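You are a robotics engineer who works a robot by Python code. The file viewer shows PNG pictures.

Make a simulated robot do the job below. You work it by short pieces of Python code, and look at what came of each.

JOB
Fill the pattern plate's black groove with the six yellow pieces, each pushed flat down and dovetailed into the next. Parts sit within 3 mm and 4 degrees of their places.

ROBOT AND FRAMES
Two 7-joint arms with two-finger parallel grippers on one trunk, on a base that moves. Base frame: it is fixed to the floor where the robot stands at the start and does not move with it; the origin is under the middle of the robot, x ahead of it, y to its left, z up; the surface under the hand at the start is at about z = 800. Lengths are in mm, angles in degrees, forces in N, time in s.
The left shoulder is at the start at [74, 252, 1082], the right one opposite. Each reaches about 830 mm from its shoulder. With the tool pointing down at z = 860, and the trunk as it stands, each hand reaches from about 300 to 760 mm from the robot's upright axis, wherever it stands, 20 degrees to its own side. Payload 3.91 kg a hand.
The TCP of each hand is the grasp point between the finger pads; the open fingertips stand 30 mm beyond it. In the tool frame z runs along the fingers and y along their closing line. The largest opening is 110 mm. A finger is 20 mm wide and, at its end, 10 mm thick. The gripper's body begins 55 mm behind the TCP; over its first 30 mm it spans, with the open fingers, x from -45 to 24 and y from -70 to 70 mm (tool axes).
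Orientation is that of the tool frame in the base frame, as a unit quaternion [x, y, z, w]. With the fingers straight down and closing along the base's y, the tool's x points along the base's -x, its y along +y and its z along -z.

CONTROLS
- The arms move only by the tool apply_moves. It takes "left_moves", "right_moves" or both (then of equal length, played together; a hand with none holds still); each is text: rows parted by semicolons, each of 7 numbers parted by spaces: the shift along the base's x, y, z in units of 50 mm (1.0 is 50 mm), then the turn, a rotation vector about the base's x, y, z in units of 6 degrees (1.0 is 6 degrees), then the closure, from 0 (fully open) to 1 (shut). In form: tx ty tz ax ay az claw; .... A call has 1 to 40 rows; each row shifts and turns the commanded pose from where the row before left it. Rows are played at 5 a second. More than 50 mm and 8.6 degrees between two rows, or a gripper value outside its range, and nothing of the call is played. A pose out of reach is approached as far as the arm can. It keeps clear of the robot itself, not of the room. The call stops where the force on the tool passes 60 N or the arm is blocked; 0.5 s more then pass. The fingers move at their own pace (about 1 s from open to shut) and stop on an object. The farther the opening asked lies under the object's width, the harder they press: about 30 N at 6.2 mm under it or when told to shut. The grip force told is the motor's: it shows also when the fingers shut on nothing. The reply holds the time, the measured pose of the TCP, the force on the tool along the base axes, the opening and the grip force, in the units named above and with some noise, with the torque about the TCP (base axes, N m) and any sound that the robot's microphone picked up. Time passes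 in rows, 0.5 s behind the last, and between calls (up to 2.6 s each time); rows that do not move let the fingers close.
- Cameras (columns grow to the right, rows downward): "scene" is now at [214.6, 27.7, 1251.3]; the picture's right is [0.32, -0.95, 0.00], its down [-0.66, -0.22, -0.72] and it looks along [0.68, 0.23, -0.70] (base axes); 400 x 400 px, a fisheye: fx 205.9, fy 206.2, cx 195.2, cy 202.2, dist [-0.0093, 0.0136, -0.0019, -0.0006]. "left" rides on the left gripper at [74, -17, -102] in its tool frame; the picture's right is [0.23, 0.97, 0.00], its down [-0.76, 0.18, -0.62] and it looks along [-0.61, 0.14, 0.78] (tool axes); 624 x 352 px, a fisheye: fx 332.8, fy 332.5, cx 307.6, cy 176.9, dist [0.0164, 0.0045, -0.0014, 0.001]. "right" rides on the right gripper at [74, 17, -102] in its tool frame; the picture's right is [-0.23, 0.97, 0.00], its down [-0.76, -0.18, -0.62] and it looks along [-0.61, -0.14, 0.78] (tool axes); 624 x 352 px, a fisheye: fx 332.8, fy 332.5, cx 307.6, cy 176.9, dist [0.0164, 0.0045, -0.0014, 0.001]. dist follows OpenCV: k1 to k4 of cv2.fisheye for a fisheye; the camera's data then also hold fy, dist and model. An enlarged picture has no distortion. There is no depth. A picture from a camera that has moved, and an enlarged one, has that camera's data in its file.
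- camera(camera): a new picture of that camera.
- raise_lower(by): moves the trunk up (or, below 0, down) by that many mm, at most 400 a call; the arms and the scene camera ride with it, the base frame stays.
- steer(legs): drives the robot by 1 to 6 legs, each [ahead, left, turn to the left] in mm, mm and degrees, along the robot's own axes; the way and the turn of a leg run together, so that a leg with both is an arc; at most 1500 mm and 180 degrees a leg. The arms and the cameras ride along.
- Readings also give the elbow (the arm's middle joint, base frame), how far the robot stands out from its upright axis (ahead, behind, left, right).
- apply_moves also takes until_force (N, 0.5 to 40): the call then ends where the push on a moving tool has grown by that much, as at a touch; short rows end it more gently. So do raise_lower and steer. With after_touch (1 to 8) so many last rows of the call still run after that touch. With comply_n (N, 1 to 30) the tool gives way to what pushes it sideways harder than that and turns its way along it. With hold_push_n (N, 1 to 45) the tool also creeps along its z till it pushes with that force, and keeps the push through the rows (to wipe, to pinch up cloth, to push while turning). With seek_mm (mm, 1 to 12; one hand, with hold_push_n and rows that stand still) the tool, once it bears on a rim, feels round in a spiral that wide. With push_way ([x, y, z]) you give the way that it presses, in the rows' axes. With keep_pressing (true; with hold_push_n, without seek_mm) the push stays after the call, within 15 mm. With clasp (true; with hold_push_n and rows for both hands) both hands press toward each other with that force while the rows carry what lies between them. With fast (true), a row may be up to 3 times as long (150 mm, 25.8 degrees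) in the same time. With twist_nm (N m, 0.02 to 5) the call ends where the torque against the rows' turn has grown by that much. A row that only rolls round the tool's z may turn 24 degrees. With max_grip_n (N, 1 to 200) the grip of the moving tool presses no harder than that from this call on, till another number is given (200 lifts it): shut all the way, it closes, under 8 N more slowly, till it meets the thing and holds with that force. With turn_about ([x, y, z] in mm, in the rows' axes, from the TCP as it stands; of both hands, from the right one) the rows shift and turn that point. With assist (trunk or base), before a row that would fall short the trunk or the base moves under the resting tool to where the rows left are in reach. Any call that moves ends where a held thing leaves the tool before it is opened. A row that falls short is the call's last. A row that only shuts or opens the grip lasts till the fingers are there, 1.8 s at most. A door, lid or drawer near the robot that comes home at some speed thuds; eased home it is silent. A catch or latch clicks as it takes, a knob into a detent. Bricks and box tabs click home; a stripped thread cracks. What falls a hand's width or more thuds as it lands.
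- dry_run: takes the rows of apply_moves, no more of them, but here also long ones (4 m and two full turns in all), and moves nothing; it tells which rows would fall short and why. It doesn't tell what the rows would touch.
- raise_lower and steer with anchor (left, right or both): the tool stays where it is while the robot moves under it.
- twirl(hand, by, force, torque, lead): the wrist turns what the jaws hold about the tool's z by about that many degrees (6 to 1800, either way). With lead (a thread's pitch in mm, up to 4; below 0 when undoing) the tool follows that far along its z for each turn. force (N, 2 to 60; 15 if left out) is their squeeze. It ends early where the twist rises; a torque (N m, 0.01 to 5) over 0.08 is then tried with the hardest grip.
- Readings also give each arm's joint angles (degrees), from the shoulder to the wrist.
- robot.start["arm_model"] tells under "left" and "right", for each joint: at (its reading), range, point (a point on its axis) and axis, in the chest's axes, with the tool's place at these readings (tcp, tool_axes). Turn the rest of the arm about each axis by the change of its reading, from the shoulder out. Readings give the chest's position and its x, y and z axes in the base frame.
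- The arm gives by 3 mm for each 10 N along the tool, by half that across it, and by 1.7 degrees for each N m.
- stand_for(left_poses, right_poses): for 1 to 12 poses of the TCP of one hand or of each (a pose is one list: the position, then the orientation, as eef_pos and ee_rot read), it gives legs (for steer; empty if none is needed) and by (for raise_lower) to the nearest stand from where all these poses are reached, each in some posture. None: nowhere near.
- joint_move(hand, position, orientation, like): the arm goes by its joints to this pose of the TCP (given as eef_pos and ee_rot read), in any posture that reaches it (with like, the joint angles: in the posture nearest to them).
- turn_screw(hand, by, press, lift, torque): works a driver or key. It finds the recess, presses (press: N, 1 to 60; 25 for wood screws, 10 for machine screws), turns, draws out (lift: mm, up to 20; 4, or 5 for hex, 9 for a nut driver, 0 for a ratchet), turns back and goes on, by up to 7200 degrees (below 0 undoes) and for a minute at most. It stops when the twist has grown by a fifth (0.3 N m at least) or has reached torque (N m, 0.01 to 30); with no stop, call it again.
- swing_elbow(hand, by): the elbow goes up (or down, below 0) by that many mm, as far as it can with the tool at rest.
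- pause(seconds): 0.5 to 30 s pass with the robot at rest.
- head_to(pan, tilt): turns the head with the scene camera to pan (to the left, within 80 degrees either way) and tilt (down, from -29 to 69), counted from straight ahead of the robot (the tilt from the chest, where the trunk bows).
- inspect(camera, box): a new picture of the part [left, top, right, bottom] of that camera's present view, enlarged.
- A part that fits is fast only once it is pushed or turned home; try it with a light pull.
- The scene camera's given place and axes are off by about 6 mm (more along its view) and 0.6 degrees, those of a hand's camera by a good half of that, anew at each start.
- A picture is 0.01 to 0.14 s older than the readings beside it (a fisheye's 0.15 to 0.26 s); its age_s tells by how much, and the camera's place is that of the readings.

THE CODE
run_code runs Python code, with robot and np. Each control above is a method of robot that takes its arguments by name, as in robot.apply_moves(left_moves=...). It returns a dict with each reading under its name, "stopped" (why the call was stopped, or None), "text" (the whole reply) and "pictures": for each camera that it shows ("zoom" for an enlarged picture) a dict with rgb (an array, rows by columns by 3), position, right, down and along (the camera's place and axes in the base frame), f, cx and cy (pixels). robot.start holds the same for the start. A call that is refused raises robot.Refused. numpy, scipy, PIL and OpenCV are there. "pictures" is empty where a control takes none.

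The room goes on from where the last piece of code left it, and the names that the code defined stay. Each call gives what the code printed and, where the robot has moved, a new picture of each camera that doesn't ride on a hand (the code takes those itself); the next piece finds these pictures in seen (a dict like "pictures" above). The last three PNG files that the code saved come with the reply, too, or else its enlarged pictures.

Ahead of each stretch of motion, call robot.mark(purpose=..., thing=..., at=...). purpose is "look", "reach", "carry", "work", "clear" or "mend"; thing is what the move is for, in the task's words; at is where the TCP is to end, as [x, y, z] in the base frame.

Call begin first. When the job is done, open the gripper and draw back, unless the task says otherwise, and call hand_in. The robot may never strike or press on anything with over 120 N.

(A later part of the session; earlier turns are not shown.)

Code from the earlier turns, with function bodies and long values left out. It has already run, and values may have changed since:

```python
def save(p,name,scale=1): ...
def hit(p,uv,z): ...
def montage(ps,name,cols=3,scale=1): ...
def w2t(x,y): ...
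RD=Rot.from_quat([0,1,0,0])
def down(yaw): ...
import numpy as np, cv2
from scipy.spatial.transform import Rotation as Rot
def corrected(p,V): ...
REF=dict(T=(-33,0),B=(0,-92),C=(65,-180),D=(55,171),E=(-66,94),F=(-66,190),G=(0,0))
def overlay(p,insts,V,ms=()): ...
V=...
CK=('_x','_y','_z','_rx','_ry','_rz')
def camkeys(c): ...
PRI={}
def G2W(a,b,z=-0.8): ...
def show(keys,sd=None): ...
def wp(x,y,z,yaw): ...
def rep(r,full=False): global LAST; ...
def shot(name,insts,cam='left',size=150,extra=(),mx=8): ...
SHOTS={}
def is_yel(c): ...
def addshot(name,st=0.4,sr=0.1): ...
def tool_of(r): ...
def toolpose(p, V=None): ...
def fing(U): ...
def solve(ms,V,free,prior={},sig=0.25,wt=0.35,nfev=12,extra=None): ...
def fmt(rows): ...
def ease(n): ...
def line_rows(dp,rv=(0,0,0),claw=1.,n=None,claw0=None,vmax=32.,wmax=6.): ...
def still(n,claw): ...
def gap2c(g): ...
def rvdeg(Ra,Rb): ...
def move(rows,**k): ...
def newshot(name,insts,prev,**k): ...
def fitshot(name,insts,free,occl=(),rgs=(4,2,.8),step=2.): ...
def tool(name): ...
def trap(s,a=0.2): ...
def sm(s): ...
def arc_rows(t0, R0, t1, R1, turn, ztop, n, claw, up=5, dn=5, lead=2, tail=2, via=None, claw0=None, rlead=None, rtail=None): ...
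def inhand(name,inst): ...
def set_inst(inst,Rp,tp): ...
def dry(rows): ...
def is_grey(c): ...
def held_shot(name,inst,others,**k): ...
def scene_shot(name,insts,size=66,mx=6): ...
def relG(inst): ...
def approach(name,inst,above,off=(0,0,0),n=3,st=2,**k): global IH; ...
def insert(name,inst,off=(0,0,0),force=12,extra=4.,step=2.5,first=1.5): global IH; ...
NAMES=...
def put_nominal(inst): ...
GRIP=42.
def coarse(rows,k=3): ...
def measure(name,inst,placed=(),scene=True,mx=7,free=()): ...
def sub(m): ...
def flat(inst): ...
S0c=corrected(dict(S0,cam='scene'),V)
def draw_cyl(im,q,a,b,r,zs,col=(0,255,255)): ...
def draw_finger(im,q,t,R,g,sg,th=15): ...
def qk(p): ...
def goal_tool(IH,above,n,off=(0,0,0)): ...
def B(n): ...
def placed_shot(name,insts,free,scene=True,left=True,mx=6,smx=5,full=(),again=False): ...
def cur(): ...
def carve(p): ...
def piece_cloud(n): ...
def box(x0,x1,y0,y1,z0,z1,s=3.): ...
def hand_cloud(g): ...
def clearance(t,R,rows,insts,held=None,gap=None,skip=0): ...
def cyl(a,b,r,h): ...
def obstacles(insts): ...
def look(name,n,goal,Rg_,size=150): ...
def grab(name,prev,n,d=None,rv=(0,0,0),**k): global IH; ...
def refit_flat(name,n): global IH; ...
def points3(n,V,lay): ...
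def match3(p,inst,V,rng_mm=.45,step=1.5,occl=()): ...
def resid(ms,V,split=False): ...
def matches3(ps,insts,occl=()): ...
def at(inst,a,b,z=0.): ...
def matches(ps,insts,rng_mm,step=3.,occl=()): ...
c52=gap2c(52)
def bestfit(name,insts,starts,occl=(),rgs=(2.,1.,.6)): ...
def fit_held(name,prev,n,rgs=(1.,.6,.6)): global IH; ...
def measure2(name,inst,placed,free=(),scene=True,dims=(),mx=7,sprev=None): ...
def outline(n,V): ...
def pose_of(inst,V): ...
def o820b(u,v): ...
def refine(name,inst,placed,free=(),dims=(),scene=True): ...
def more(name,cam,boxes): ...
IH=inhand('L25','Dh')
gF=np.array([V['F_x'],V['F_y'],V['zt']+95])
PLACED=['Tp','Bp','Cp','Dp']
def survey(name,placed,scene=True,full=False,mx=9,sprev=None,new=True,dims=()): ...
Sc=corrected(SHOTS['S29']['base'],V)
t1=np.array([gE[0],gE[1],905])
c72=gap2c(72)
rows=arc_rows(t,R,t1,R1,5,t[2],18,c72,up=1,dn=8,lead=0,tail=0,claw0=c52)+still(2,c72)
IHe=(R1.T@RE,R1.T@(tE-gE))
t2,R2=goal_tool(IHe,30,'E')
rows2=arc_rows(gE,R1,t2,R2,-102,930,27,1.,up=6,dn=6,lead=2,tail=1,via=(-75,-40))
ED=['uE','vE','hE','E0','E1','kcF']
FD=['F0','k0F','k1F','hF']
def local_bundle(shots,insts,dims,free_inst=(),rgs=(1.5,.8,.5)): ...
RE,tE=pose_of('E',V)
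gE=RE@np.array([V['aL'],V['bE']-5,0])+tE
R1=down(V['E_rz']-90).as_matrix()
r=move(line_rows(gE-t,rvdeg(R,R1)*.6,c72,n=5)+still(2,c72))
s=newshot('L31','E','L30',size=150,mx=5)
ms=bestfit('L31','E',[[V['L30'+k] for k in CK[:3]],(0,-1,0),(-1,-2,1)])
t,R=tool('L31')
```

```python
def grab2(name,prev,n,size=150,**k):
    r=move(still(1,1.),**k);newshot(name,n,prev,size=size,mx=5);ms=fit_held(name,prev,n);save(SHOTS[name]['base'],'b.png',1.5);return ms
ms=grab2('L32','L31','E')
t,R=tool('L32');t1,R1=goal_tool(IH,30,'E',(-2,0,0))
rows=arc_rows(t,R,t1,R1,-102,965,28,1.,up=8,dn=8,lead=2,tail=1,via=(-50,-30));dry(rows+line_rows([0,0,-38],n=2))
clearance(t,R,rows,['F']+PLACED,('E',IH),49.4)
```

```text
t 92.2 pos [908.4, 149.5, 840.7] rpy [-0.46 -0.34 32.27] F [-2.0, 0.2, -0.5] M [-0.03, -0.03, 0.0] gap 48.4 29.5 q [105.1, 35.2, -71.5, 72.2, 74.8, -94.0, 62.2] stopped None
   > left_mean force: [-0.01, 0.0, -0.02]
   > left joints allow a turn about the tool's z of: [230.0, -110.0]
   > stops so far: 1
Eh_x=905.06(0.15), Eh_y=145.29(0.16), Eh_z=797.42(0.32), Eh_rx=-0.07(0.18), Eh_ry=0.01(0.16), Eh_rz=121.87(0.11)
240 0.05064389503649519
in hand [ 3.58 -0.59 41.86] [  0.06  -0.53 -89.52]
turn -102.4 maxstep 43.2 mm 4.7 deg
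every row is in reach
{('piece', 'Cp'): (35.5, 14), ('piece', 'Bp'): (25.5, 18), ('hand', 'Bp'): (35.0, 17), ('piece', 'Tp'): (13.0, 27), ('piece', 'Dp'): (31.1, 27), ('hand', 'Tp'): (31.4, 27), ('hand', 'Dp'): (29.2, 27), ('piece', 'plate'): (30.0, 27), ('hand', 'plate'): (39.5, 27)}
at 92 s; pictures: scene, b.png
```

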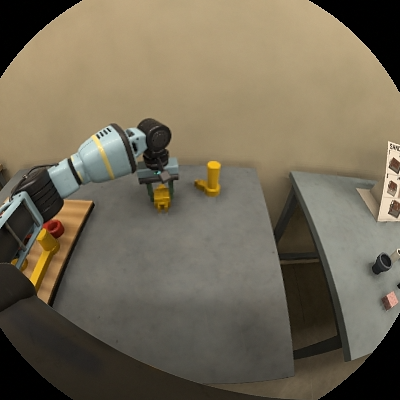

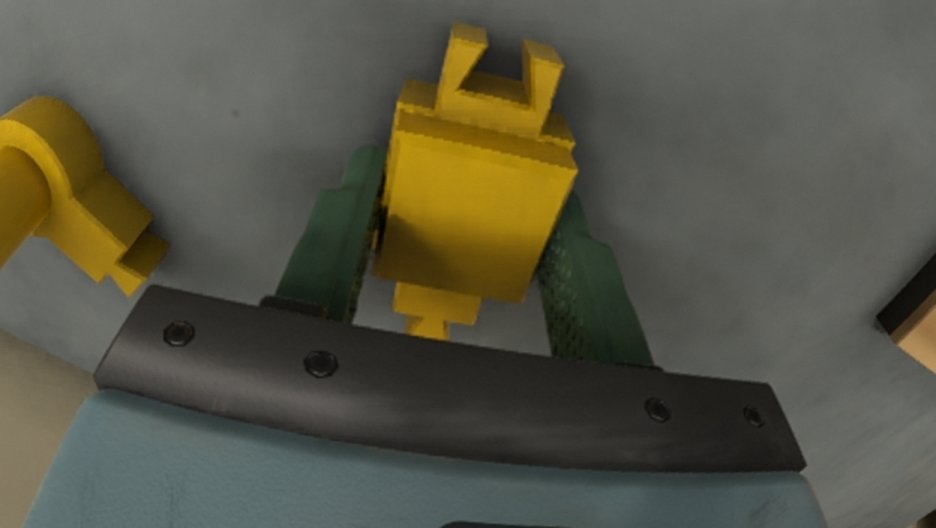

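```python
robot.mark(purpose="carry",thing=NAMES['E'],at=list(map(float,goal_tool(IH,-7,'E')[0])))
r=move(rows+still(2,1.));print(r['left_elbow']);IH0=IH;IHS=np.array([.25,.25,.3])
def measure3(name,inst,placed,starts,free=(),size=170,mx=9,boxes=()):
    held_shot(name,inst,['G']+list(placed),size=size,mx=mx);occ=[inst]+list(placed);more(name,'left',boxes);res=[]
    for st in starts:
        for k,x in zip(CK,list(st)+[0,0,0]): V[name+k]=float(x)
        for rg in (2.5,1.3,.7):
            t,R=tool(name);set_inst(inst,R@IH[0],t+R@IH[1])
            ms=matches(SHOTS[name]['tiles'],['G']+list(placed),rg,3.,occ);ms=[sub(m) if rg>1 else m for m in ms];ms=[m for m in ms if len(m['idx'])];sd=solve(ms,V,camkeys(name),PRI,sig=max(.25,rg/4))
        r=resid(ms,V);res.append(((abs(r)<.2).sum(),len(r),[V[k] for k in camkeys(name)]))
    for x in res: print(x[0],x[1],np.array(x[2]))
    V.update(zip(camkeys(name),max(res)[2]));t,R=tool(name);set_inst(inst,R@IH[0],t+R@IH[1])
    return refine(name,inst,placed,free,(),False)
ms=measure3('L33','Eh',PLACED,[(0,0,0),(2,0,0),(1,-2,0)],free=['Tp','Dp'])
print('T socket',at('Tp',-65,38,24),'E tenon',at('Eh',-65,38),'E end',at('Eh',-65,135))
save(SHOTS['L33']['base'],'b.png',2);montage([overlay(p,['Eh','Tp','Dp','G'],V,ms) for p in SHOTS['L33']['tiles'][:6]],'m1.png',3,.8)
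```

```text
t 98.3 pos [323.8, 536.3, 892.7] rpy [ -0.82  -0.43 -70.21] F [-0.4, 0.5, -0.7] M [-0.01, -0.02, 0.04] gap 48.4 29.3 q [121.1, 138.6, -90.2, 102.0, 89.9, -90.8, -111.0] stopped None
   > left_mean force: [-0.13, 0.12, -0.91]
   > left joints allow a turn about the tool's z of: [60.0, -280.0]
   > stops so far: 1
[112.4, 314.6, 1082.9]
341 346 [ 1.35  0.85 -0.04  0.04 -0.05 -0.03]
341 346 [ 1.36  0.85 -0.04  0.04 -0.05 -0.03]
341 346 [ 1.35  0.85 -0.04  0.04 -0.05 -0.03]
{'lTp': (54, 0.08, 0.09), 'lDp': (252, 0.01, 0.07), 'lG': (46, 0.04, 0.05), 'lP': (11, -0.47, 0.47), 'lEh': (226, -0.01, 0.04), 'lEh3': (92, 0.06, 0.06), 'lTp3': (156, -0.02, 0.02), 'lDp3': (371, 0.01, 0.05)}
Eh_x=323.16(0.20), Eh_y=541.66(0.23), Eh_z=850.98(0.49), Eh_rx=-0.43(0.21), Eh_ry=-0.17(0.29), Eh_rz=19.43(0.12)
in hand [ 3.62 -0.57 41.68] [ -0.04  -0.52 -89.56]
REL Eh [ 2.59  3.45 30.57] [-0.46 -0.01 -0.08]
REL Tp [ 0.61 -0.37 -6.97] [ 0.    0.   -0.17]
REL Dp [ 0.19  0.11 -6.97] [0.   0.   0.32]
T socket [ 0.72 -0.28 17.03] E tenon [ 2.51  3.45 31.02] E end [ 2.65  3.45 30.24]
at 98 s; pictures: scene, b.png, m1.png
```

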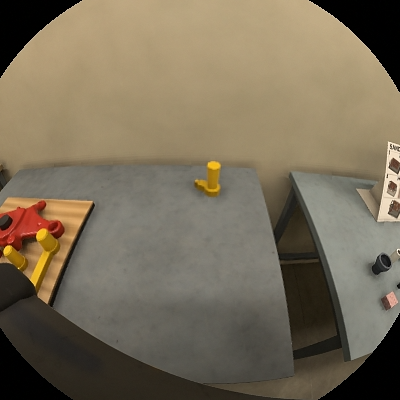

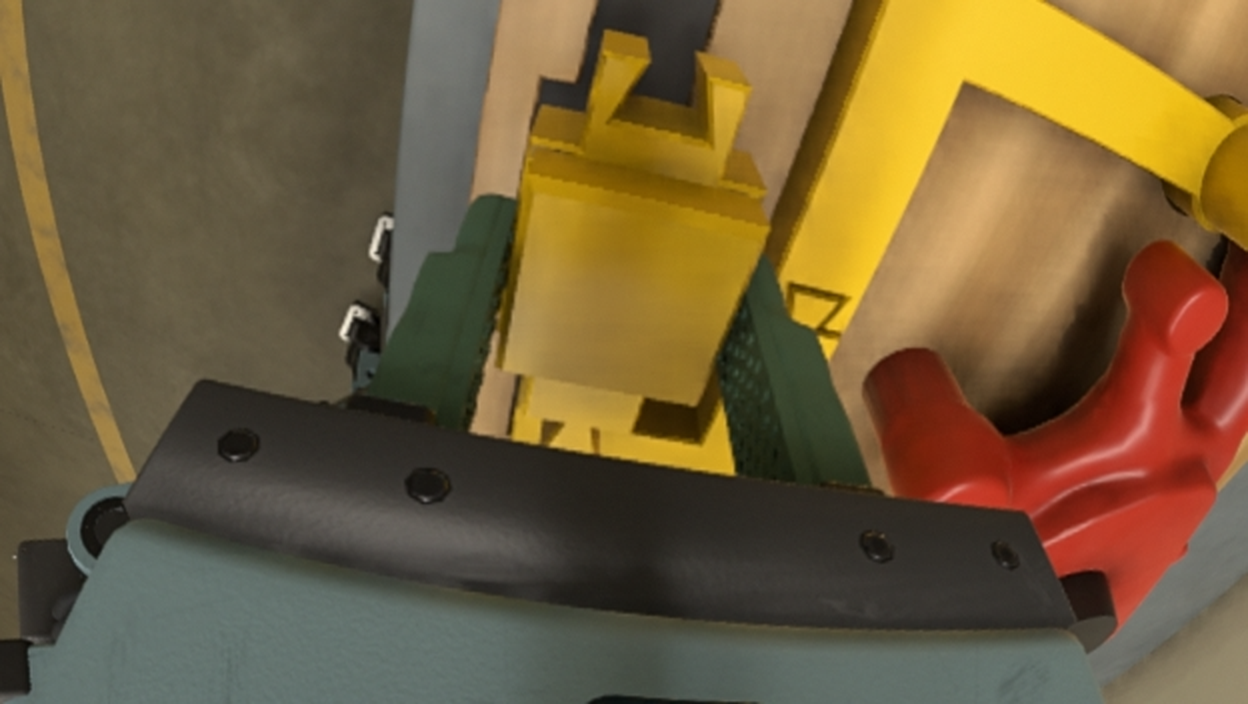

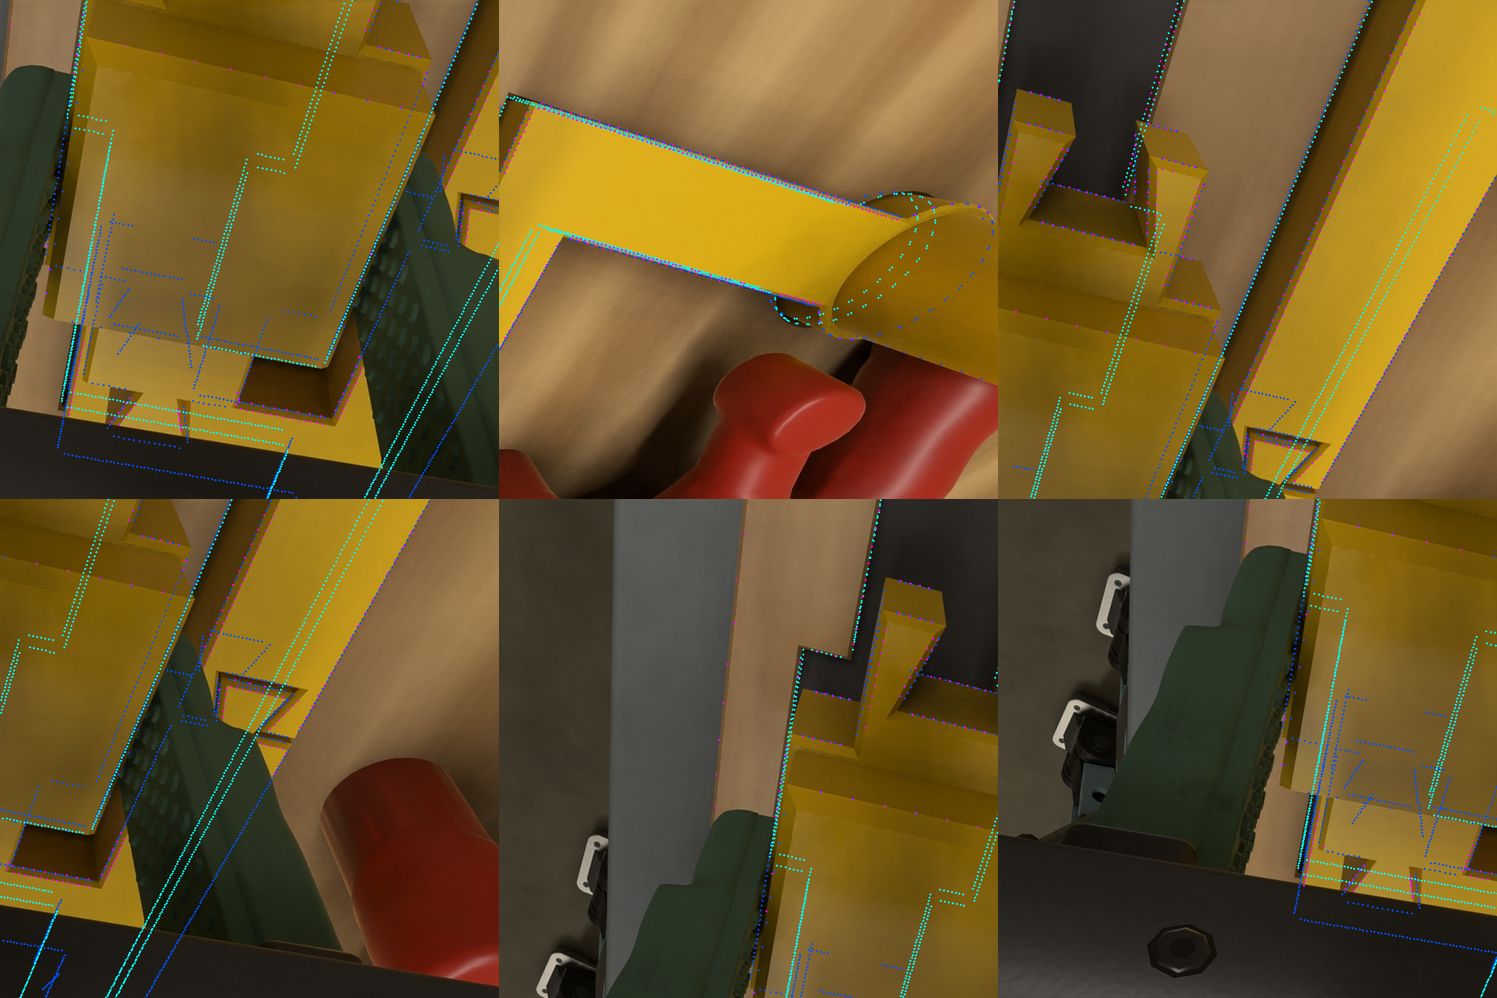

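```python
V['Pa0']=-104.6
OFF=(0.3,0.,0.15)
r=approach('L33','Eh',20,OFF,n=3)
ms=measure3('L34','Eh',PLACED,[[V['L33'+k] for k in CK[:3]],(0,0,0)],free=['Tp','Dp'])
print('T socket',at('Tp',-65,38,24),'E tenon',at('Eh',-65,38),'E end',at('Eh',-65,135))
save(SHOTS['L34']['base'],'b.png',2)
```

```text
delta [ -0.86  -4.33 -10.6 ] [0.43 0.17 0.23]
t 99.4 pos [321.6, 531.9, 883.3] rpy [ -0.39   0.15 -70.21] F [-0.4, 0.4, -1.3] M [0.01, 0.01, 0.0] gap 48.4 30.0 q [121.6, 139.7, -92.0, 103.6, 88.9, -88.9, -110.4] stopped None
   > left_mean force: [-0.06, 0.17, -0.94]
   > left joints allow a turn about the tool's z of: [60.0, -280.0]
   > stops so far: 1
310 310 [ 1.54  0.79  0.34  0.04 -0.11 -0.03]
310 310 [ 1.54  0.79  0.34  0.04 -0.11 -0.03]
{'lTp': (57, 0.11, 0.16), 'lDp': (213, -0.03, 0.07), 'lG': (37, 0.05, 0.06), 'lP': (12, 0.42, 0.42), 'lEh': (282, -0.0, 0.05), 'lEh3': (86, 0.05, 0.05), 'lTp3': (165, -0.03, 0.03), 'lDp3': (344, -0.0, 0.05)}
Eh_x=322.41(0.21), Eh_y=537.47(0.23), Eh_z=840.69(0.44), Eh_rx=0.20(0.21), Eh_ry=-0.41(0.28), Eh_rz=19.44(0.13)
in hand [ 3.62 -0.59 41.71] [ -0.05  -0.49 -89.54]
REL Eh [ 0.49 -0.24 20.28] [ 0.05 -0.45 -0.07]
REL Tp [ 0.62 -0.41 -6.97] [ 0.    0.   -0.19]
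REL Dp [ 0.15  0.12 -6.97] [0.   0.   0.36]
T socket [ 0.75 -0.3  17.03] E tenon [ 0.42 -0.24 20.24] E end [ 0.54 -0.24 20.33]
at 99 s; pictures: scene, b.png
```

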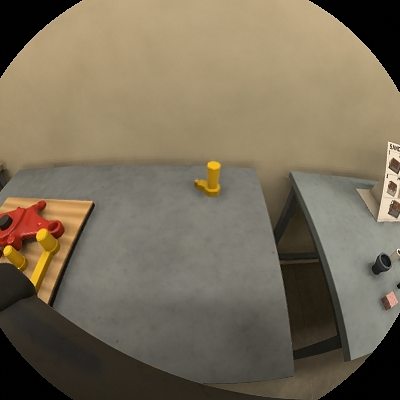

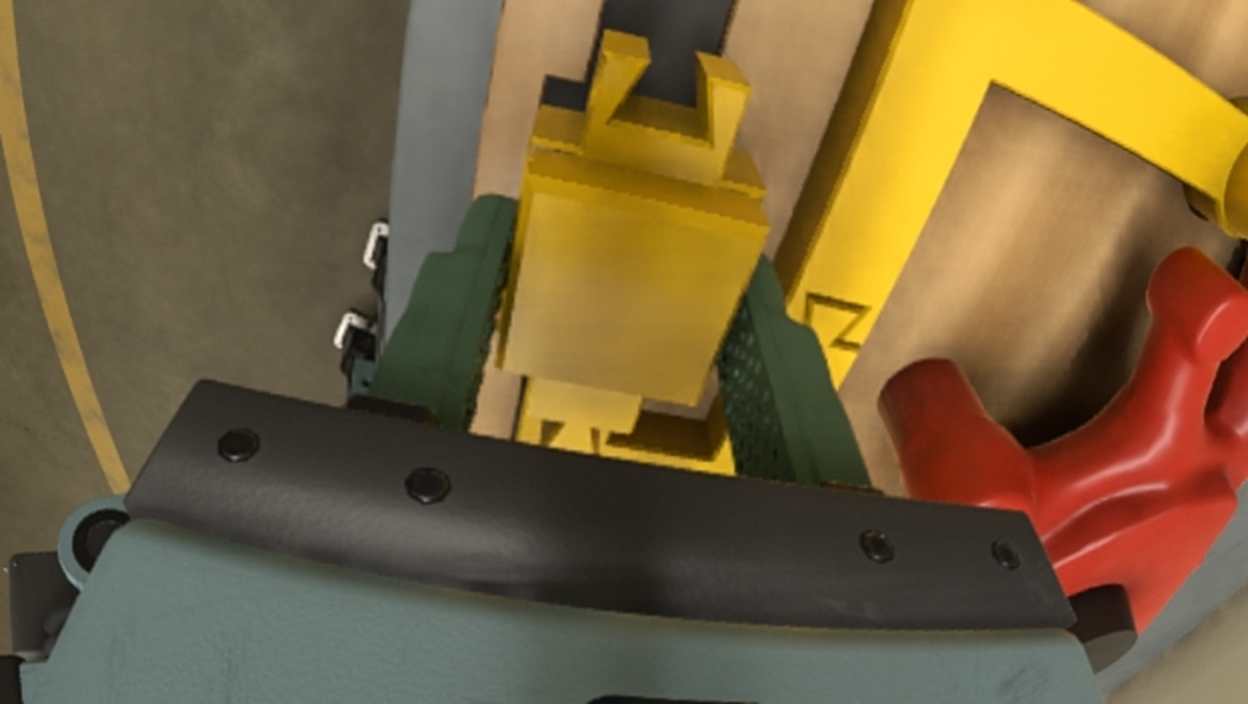

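```python
V['Pa0']=-104.8
r=insert('L34','Eh',(0.35,-.05,0.05,0,-.15),force=8,extra=2.2,step=3.,first=1.5)
IH0=IH
ms=measure3('L35','Eh',PLACED,[[V['L34'+k] for k in CK[:3]],(0,0,0)],free=['Tp','Dp'])
print('T socket',at('Tp',-65,38,24),'E tenon',at('Eh',-65,38),'E end',at('Eh',-65,135))
save(SHOTS['L35']['base'],'b.png',2)
```

```text
delta [  0.02   0.23 -27.25] [-0.15  0.27  0.12] seat z reading 856.0536551336367
t 102.2 pos [322.9, 532.8, 854.6] rpy [ -0.69  -0.21 -70.05] F [-0.2, 1.2, 4.6] M [-0.11, -0.11, -0.03] gap 48.4 30.0 q [123.5, 139.2, -96.7, 102.7, 86.8, -86.3, -110.6] stopped None
   > left_mean force: [-0.67, 0.49, 3.92]
   > left joints allow a turn about the tool's z of: [60.0, -290.0]
   > stops so far: 1
270 284 [ 2.46  1.16  0.94  0.04 -0.11 -0.12]
271 284 [ 2.46  1.15  0.94  0.04 -0.11 -0.12]
{'lG': (38, 0.02, 0.07), 'lTp': (18, -0.06, 0.09), 'lDp': (234, 0.02, 0.06), 'lP': (6, 0.1, 0.14), 'lEh': (200, 0.0, 0.05), 'lEh3': (119, 0.04, 0.05), 'lTp3': (86, 0.03, 0.05), 'lDp3': (343, -0.0, 0.03)}
Eh_x=321.92(0.26), Eh_y=537.61(0.26), Eh_z=813.12(0.47), Eh_rx=-0.13(0.27), Eh_ry=-0.18(0.28), Eh_rz=19.58(0.14)
in hand [ 3.61 -0.56 41.73] [ -0.03  -0.47 -89.59]
REL Eh [ 0.06  0.05 -7.29] [-0.18 -0.13  0.06]
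REL Tp [ 0.54 -0.37 -6.97] [0. 0. 0.]
REL Dp [ 0.14  0.09 -6.97] [0.  0.  0.4]
T socket [ 0.54 -0.38 17.03] E tenon [ 0.12  0.05 -7.11] E end [ 0.02  0.05 -7.42]
at 102 s; pictures: scene, b.png
```

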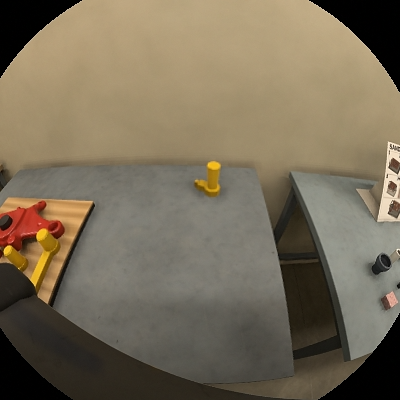

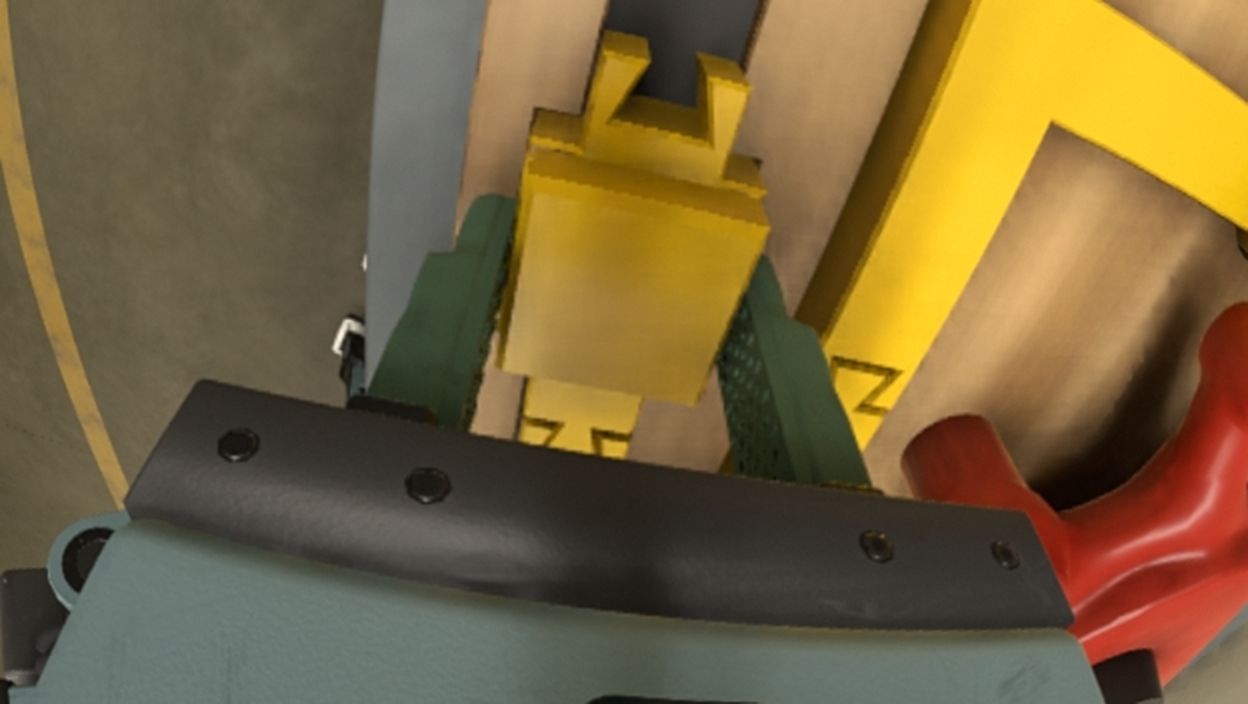

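```python
set_inst('Ep',*pose_of('Eh',V));flat('Ep');PLACED=['Tp','Bp','Cp','Dp','Ep']
c62=gap2c(61)
t,R=tool('L35');t1=G2W(-55,85,150);R1=down(-80).as_matrix()
rows=[[0,0,0,0,0,0,c62],[0,0,2/50,0,0,0,c62]]+arc_rows(t,R,t1,R1,-10,t1[2],8,c62,up=8,dn=1,lead=3,tail=0)+still(1,c62)
clearance(t,R,rows,PLACED)
robot.mark(purpose="clear",thing=NAMES['E'],at=list(map(float,t1)))
r=move(still(1,c62)+rows)
gF=np.array([V['F_x'],V['F_y'],V['zt']+85])
robot.mark(purpose="reach",thing=NAMES['F'],at=list(map(float,gF)))
r=robot.steer(legs=[[-3,14,-12.5]]);rep(r,True)
```

```text
turn -10.0 maxstep 21.4 mm 2.3 deg
{('hand', 'plate'): (2.4, 0), ('hand', 'Tp'): (12.9, 0), ('hand', 'Dp'): (8.6, 0), ('hand', 'Ep'): (5.5, 2)}
t 105.4 pos [333.2, 530.2, 971.1] rpy [ -0.69   0.47 -79.7 ] F [-0.2, 0.5, 1.0] M [0.02, 0.01, -0.01] gap 61.5 0.0 q [116.4, 137.8, -76.8, 103.0, 94.7, -99.5, -118.1] stopped None
   > left joints allow a turn about the tool's z of: [50.0, -290.0]
   > stops so far: 1
clock: 106.9
left_eef_pos: [479.8, 522.5, 970.3]
left_ee_rot: [0.72, 0.694, 0.0, -0.008]
left_force: [-1.1, -0.1, -0.6]
left_moment: [0.0, -0.01, 0.01]
left_finger_gap: 61.5
left_finger_force: 0.1
left_joint angles: [116.5, 137.7, -76.8, 103.0, 94.7, -99.5, -118.0]
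left_elbow: [221.8, 361.3, 1106.0]
right_eef_pos: [654.7, -495.2, 1154.1]
right_ee_rot: [0.072, 0.997, 0.0, -0.001]
right_force: [0.1, 0.3, 0.2]
right_moment: [-0.01, 0.01, 0.01]
right_finger_gap: 109.6
right_finger_force: 0.0
right_joint angles: [153.6, 56.9, -82.5, 109.9, -58.8, 115.1, -118.6]
right_elbow: [474.0, -696.8, 1199.4]
trunk travel left (down, up): [-349.0, 165.0]
robot x, y, heading: [302.3, -151.1, -8.3]
stands out: [448.0, 306.0, 791.0, 585.0]
chest position: [358.3, -160.9, 1094.8]
chest axes: [[0.8503, -0.1212, -0.5122], [0.141, 0.99, -0.0002], [0.5071, -0.0721, 0.8589]]
head pan, tilt: [18.8, 44.2]
stops so far: 1
at 107 s; pictures: scene
```

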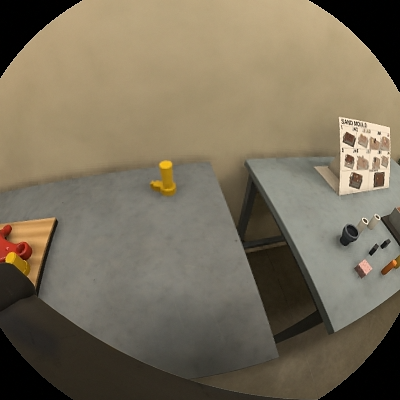

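```python
RF,tF=pose_of('F',V);R1=down(V['F_rz']).as_matrix();c64=gap2c(64)
t,R=cur();t1=np.array([gF[0],gF[1]+2,955])
rows=arc_rows(t,R,t1,R1,-96,t[2]+3,24,c62,up=2,dn=8,lead=0,tail=0)+still(2,c62)
IHf=(R1.T@RF,R1.T@(tF-gF));t2,R2=goal_tool(IHf,30,'F');print(gF,t2)
rows2=arc_rows(gF,R1,t2,R2,208,1008,36,1.,up=9,dn=9,lead=2,tail=1,via=(-40,-20),rlead=2,rtail=3)
dry(coarse(rows)+[[0,0,-1.45,0,0,0,.5]]+coarse(rows2)+[[0,0,-.75,0,0,0,1]])
clearance(t,R,rows+line_rows(gF-t1,claw=c62,n=4),['F']+PLACED)
clearance(gF,R1,rows2,PLACED,('F',IHf),39.4)
```

```text
turn -96.5 maxstep 43.3 mm 4.6 deg
[1011.01   21.03  882.51] [289.81 628.03 935.41]
turn 208.1 maxstep 42.6 mm 7.6 deg
every row is in reach
{('hand', 'casting'): (31.9, 0), ('hand', 'F'): (9.2, 27)}
{('piece', 'Cp'): (35.3, 18), ('piece', 'Bp'): (25.3, 21), ('piece', 'casting'): (38.7, 22), ('piece', 'Ep'): (10.8, 34), ('piece', 'Dp'): (28.2, 35), ('piece', 'plate'): (30.0, 35)}
at 107 s; pictures: scene
```

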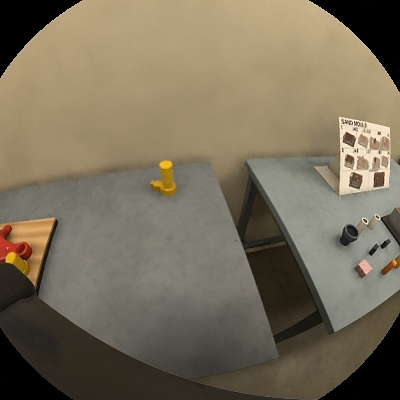

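```python
r=move(rows)
addshot('L36',2.5,.5);s=shot('L36','F',size=110,mx=4)
ms=bestfit('L36','F',[(0,0,0),(-2,-2,0),(2,-2,0),(0,-3,-1),(-3,0,0)],rgs=(2.5,1.2,.6))
t,R=tool('L36');print('to go',gF-t,rvdeg(R,R1))
save(SHOTS['L36']['base'],'b.png',1.5);montage([overlay(p,'F',V,ms) for p in s[:4]],'m1.png',2,.8)
```

```text
t 112.2 pos [1011.5, 22.1, 955.3] rpy [ -0.58   0.07 171.51] F [0.8, 0.0, -0.4] M [-0.02, 0.01, 0.0] gap 61.5 0.1 q [119.9, 24.7, -73.2, 49.5, 78.1, -101.9, -156.9] stopped None
   > left_mean force: [0.36, -0.11, -0.01]
   > left joints allow a turn about the tool's z of: [10.0, -330.0]
   > stops so far: 1
134 162 [-1.83 -1.99 -0.59 -0.16  0.09  0.1 ]
134 161 [-1.81 -1.97 -0.59 -0.16  0.1   0.1 ]
135 161 [-1.81 -1.96 -0.58 -0.17  0.1   0.1 ]
135 162 [-1.82 -1.99 -0.59 -0.16  0.1   0.1 ]
134 161 [-1.81 -1.97 -0.59 -0.16  0.1   0.1 ]
L36_x=-1.59(0.99), L36_y=-1.86(0.71), L36_z=-0.58(0.61), L36_rx=-0.21(0.15), L36_ry=0.14(0.22), L36_rz=0.11(0.22)
0.07907876310116832
to go [  2.14   1.02 -71.79] [-0.11  0.09 -0.21]
at 112 s; pictures: scene, b.png, m1.png
```

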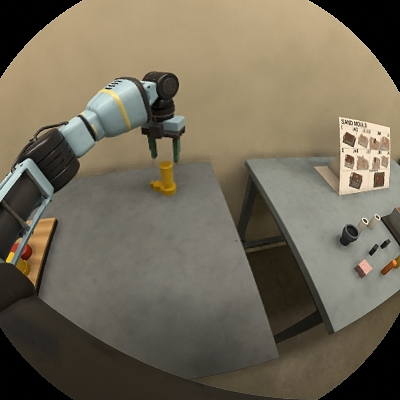

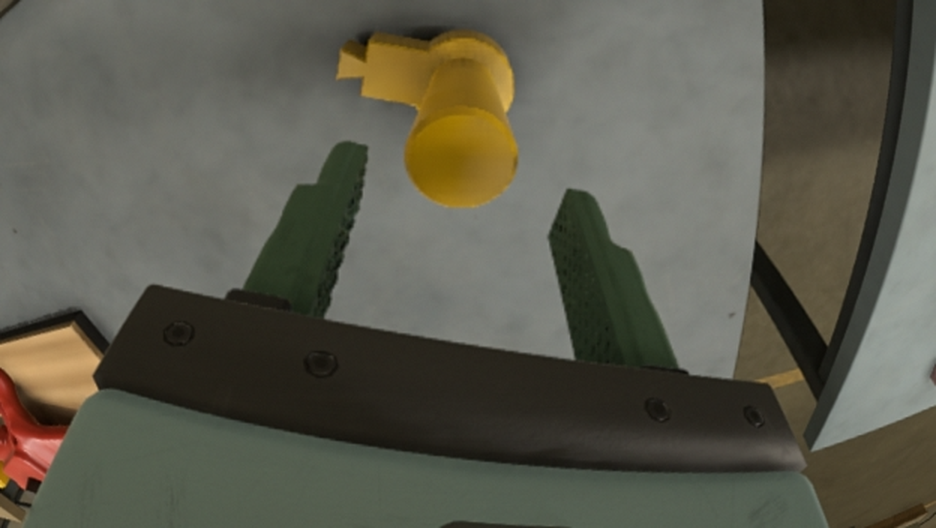

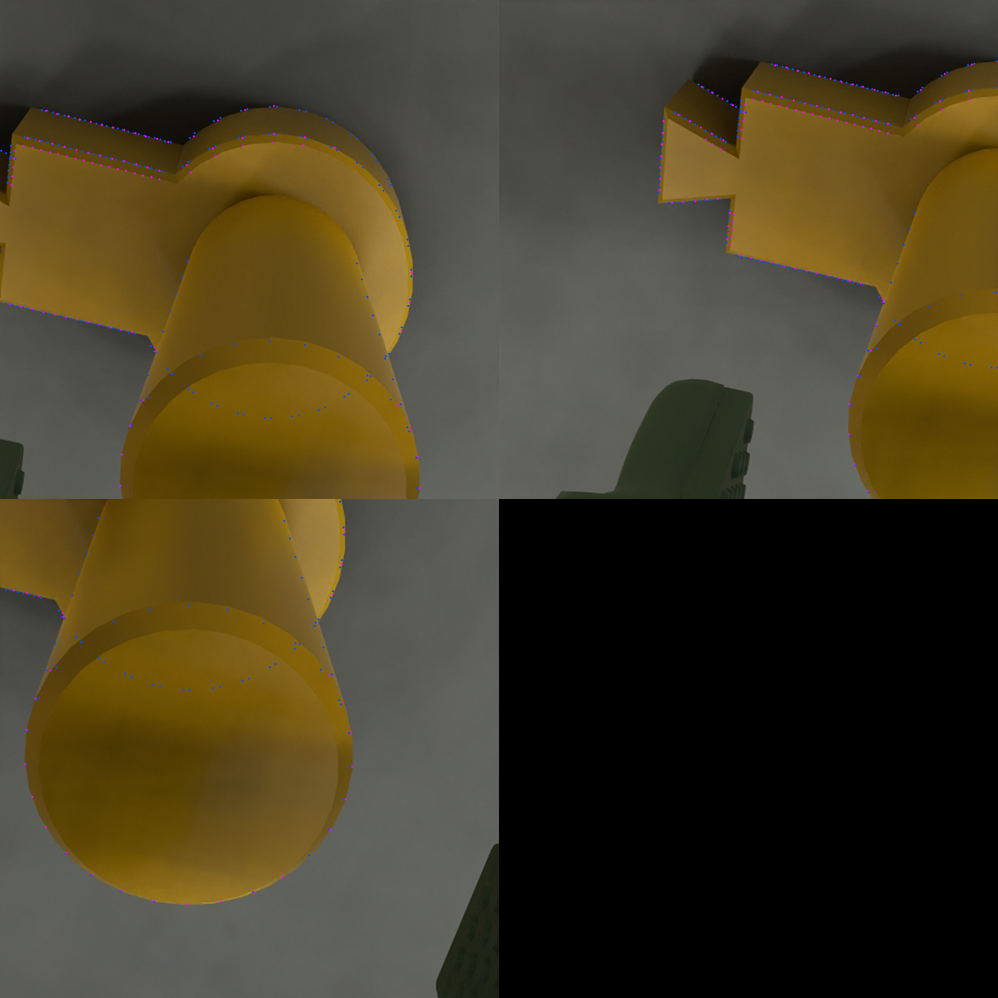

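```python
r=move(line_rows(gF-t,rvdeg(R,R1)*.6,c62,n=5)+still(2,c62))
s=newshot('L37','F','L36',size=130,mx=4);ms=bestfit('L37','F',[[V['L36'+k] for k in CK[:3]],(0,-1,0),(-2,-2,1)])
t,R=tool('L37');print('to go',gF-t,rvdeg(R,R1))
save(SHOTS['L37']['base'],'b.png',1.5)
```

```text
t 113.7 pos [1012.9, 24.2, 884.1] rpy [ -0.24   0.1  171.28] F [0.9, -0.4, -0.9] M [-0.02, 0.01, -0.02] gap 61.5 0.0 q [112.9, 25.5, -73.2, 50.6, 75.7, -95.6, -157.2] stopped None
   > left_mean force: [-0.16, -0.19, -0.49]
   > left joints allow a turn about the tool's z of: [10.0, -330.0]
   > stops so far: 1
93 116 [-1.6  -0.48 -0.15 -0.29  0.32  0.03]
92 112 [-1.6  -0.46 -0.15 -0.3   0.32  0.03]
90 118 [-1.63 -0.53 -0.18 -0.28  0.32  0.03]
L37_x=-1.59(0.61), L37_y=-0.48(0.56), L37_z=-0.16(0.58), L37_rx=-0.30(0.17), L37_ry=0.33(0.19), L37_rz=0.02(0.20)
0.06009407033444398
to go [ 0.53 -1.63 -0.73] [ 0.26 -0.28  0.05]
at 114 s; pictures: scene, b.png
```

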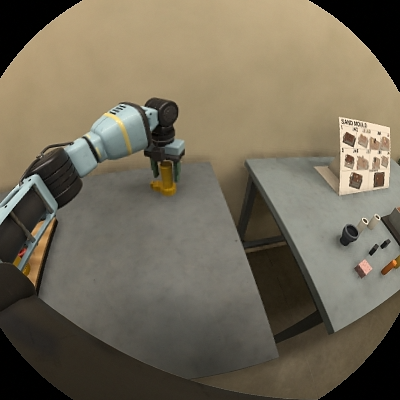

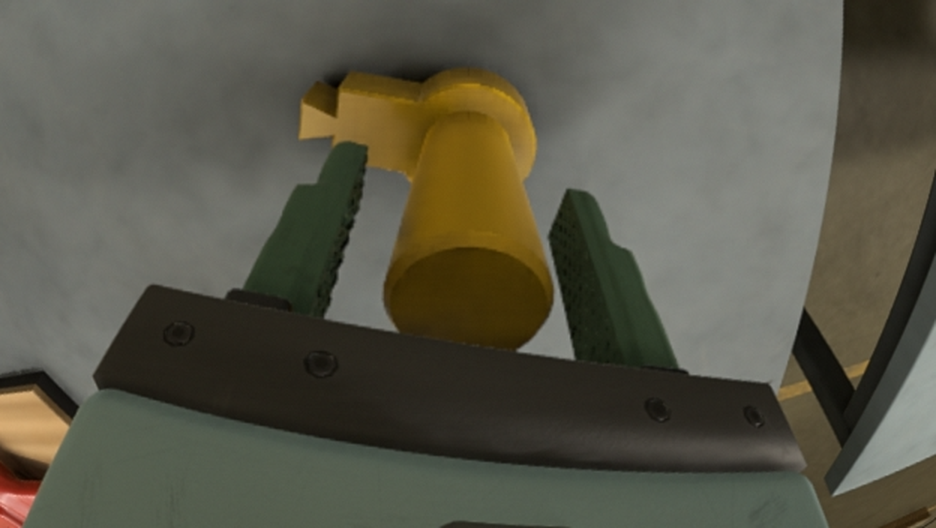

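```python
r=move([[0,-1.0/50,0,0,0,0,gap2c(54)]]+still(3,1.))
newshot('L38','F','L37',size=130,mx=4)
set_inst('Fh',*pose_of('F',V));tl=SHOTS['L38']['tiles']
for i,rg in enumerate((2,1,.6,.6)):
    ms=matches(tl,['Fh'],rg,1.5);ms=[sub(m) if rg>1 else m for m in ms]+(matches3(tl,['Fh']) if i>1 else []);sd=solve([m for m in ms if len(m['idx'])],V,camkeys('Fh'),{'Fh_rx':(0,1),'Fh_ry':(0,1)},sig=max(.25,rg/4))
show(sd,sd);print(np.median(abs(resid(ms,V))))
IH=inhand('L38','Fh');print('in hand',IH[0]@np.array([*REF['F'],0])+IH[1],Rot.from_matrix(IH[0]@RD.as_matrix().T).as_euler('xyz',degrees=True))
t,R=tool('L38');t1,R1=goal_tool(IH,32,'F',(-3,-1,0))
rows=arc_rows(t,R,t1,R1,208,1010,36,1.,up=9,dn=8,lead=2,tail=1,via=(-40,-20),rlead=2,rtail=3);dry(rows+line_rows([0,0,-40],n=2))
clearance(t,R,rows,PLACED,('F',IH),39.4)
save(SHOTS['L38']['base'],'b.png',1.5);montage([overlay(p,['Fh'],V,ms) for p in tl[:4]],'m1.png',2,.8)
```

```text
t 114.8 pos [1012.1, 22.8, 882.8] rpy [ -0.12   0.11 171.28] F [-0.7, 0.7, 0.1] M [0.01, 0.01, 0.02] gap 39.1 30.4 q [112.9, 25.3, -73.1, 50.5, 75.7, -95.6, -157.2] stopped None
   > left_mean force: [0.39, -0.05, 0.12]
   > left joints allow a turn about the tool's z of: [10.0, -330.0]
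   > stops so far: 1
Fh_x=1011.89(0.23), Fh_y=23.38(0.21), Fh_z=797.96(0.59), Fh_rx=0.23(0.27), Fh_ry=0.27(0.34), Fh_rz=171.28(0.27)
0.05360441170632544
in hand [ 0.64 -0.63 84.6 ] [ 0.54 -0.13  0.08]
turn 208.2 maxstep 42.5 mm 7.6 deg
every row is in reach
{('piece', 'Cp'): (37.7, 19), ('piece', 'Bp'): (27.7, 21), ('piece', 'Ep'): (10.5, 35), ('piece', 'Dp'): (31.7, 35), ('piece', 'plate'): (32.0, 35)}
at 115 s; pictures: scene, b.png, m1.png
```

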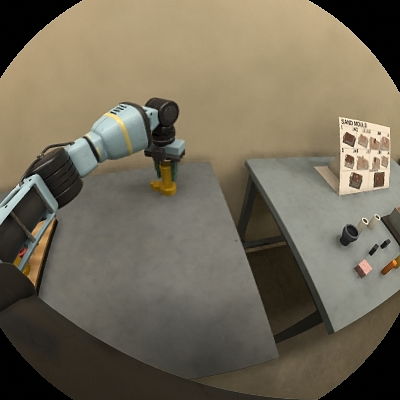

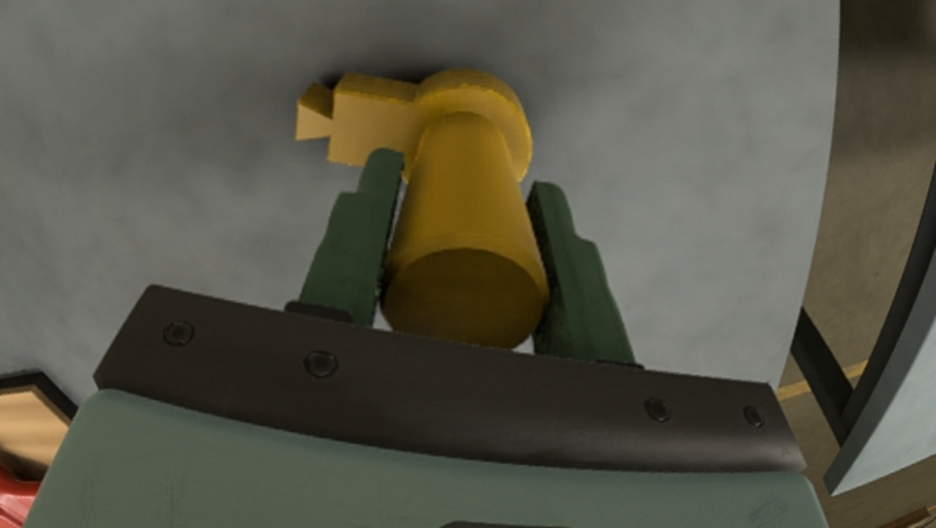

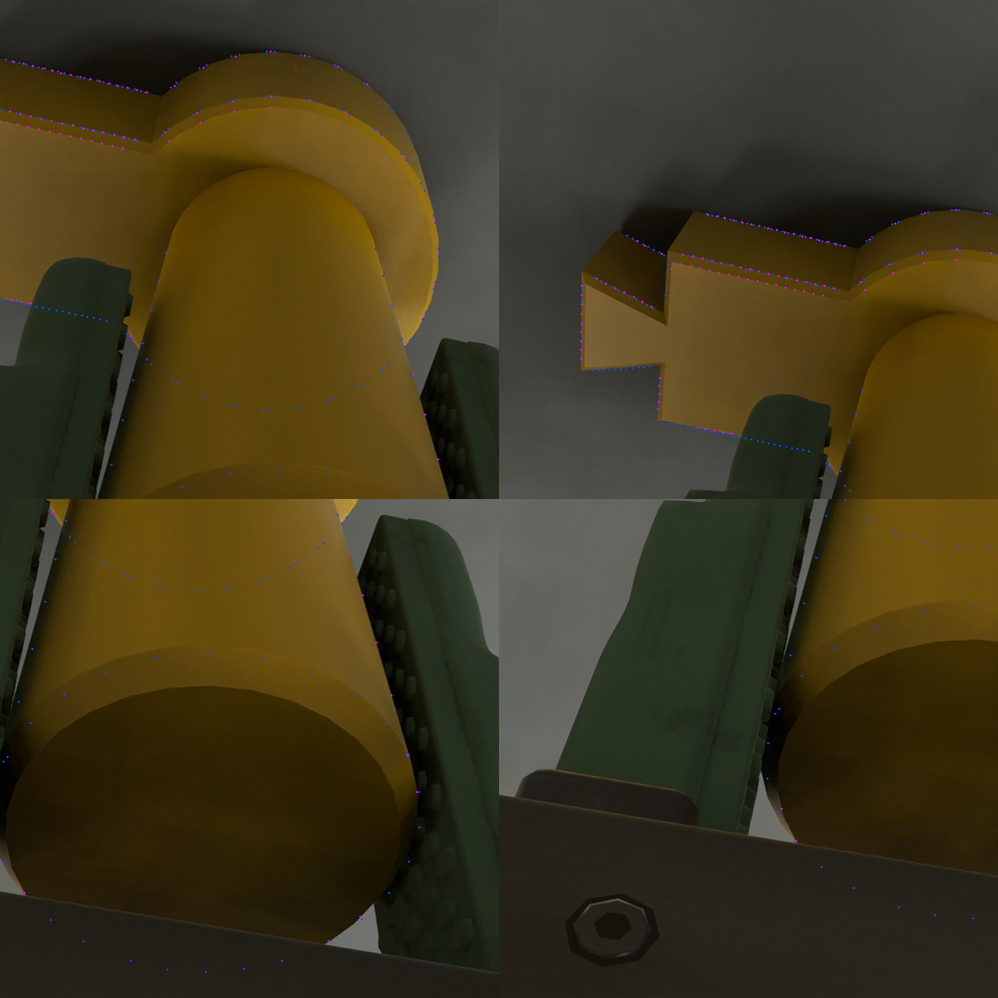

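```python
robot.mark(purpose="carry",thing=NAMES['F'],at=list(map(float,goal_tool(IH,-7,'F')[0])))
r=move(rows+still(2,1.));print(r['left_elbow']);IH0=IH;IHS=np.array([.7,.7,.7])
b_=robot.camera(camera='left')['pictures']['left'];a=SHOTS['L38']['base']['rgb']
def yel(x): x=x.astype(float);return np.clip((x[...,0]-x[...,2])/(x[...,0]+x[...,2]+10)*300,0,255).astype(np.uint8)
save(np.dstack([yel(a),yel(b_['rgb']),yel(b_['rgb'])])[20:250,180:400],'d.png',3)
ms=measure3('L39','Fh',PLACED,[(0,0,0),(2,1,0),(1,-2,0)],free=['Ep'],size=150)
print('E socket',at('Ep',-65,133,24),'F tenon',at('Fh',-65,133),'F post',at('Fh',-65,190))
save(SHOTS['L39']['base'],'b.png',2);montage([overlay(p,['Fh','Ep','Dp','G'],V,ms) for p in SHOTS['L39']['tiles'][:6]],'m1.png',3,.8)
```

```text
t 122.5 pos [289.6, 626.5, 938.0] rpy [ 0.25  0.07 19.34] F [0.4, -0.7, -0.7] M [-0.05, -0.01, 0.0] gap 38.9 29.5 q [125.6, 144.1, -79.1, 71.9, 81.5, -101.6, -46.1] stopped None
   > left_mean force: [-0.4, -0.04, -1.09]
   > left joints allow a turn about the tool's z of: [120.0, -220.0]
   > stops so far: 1
[189.6, 340.3, 1069.6]
644 715 [ 1.8   0.   -1.61  0.23 -0.2   0.01]
644 715 [ 1.8   0.   -1.61  0.23 -0.2   0.01]
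640 714 [ 1.8  -0.01 -1.62  0.23 -0.2   0.01]
{'lTp': (288, -0.0, 0.11), 'lBp': (74, 0.09, 0.13), 'lDp': (155, 0.02, 0.03), 'lEp': (160, -0.04, 0.07), 'lG': (29, -0.16, 0.19), 'lCp': (5, 0.28, 0.28), 'lP': (6, -0.67, 0.67), 'lFh': (245, -0.01, 0.05), 'lTp3': (432, 0.01, 0.03), 'lBp3': (123, -0.14, 0.14), 'lDp3': (210, -0.13, 0.13), 'lEp3': (62, -0.04, 0.06), 'lFh3': (79, -0.07, 0.08)}
Fh_x=292.26(0.28), Fh_y=628.32(0.19), Fh_z=853.10(0.58), Fh_rx=0.14(0.34), Fh_ry=-0.11(0.26), Fh_rz=19.21(0.22)
in hand [ 0.56 -0.72 84.78] [ 0.52 -0.03  0.12]
REL Fh [ 2.41 -0.54 32.69] [ 0.09 -0.15 -0.3 ]
REL Ep [-0.01  0.25 -6.97] [0.   0.   0.04]
E socket [-0.04  0.25 17.03] F tenon [ 2.11 -0.55 32.6 ] F post [ 2.41 -0.55 32.69]
at 123 s; pictures: scene, d.png, b.png, m1.png
```

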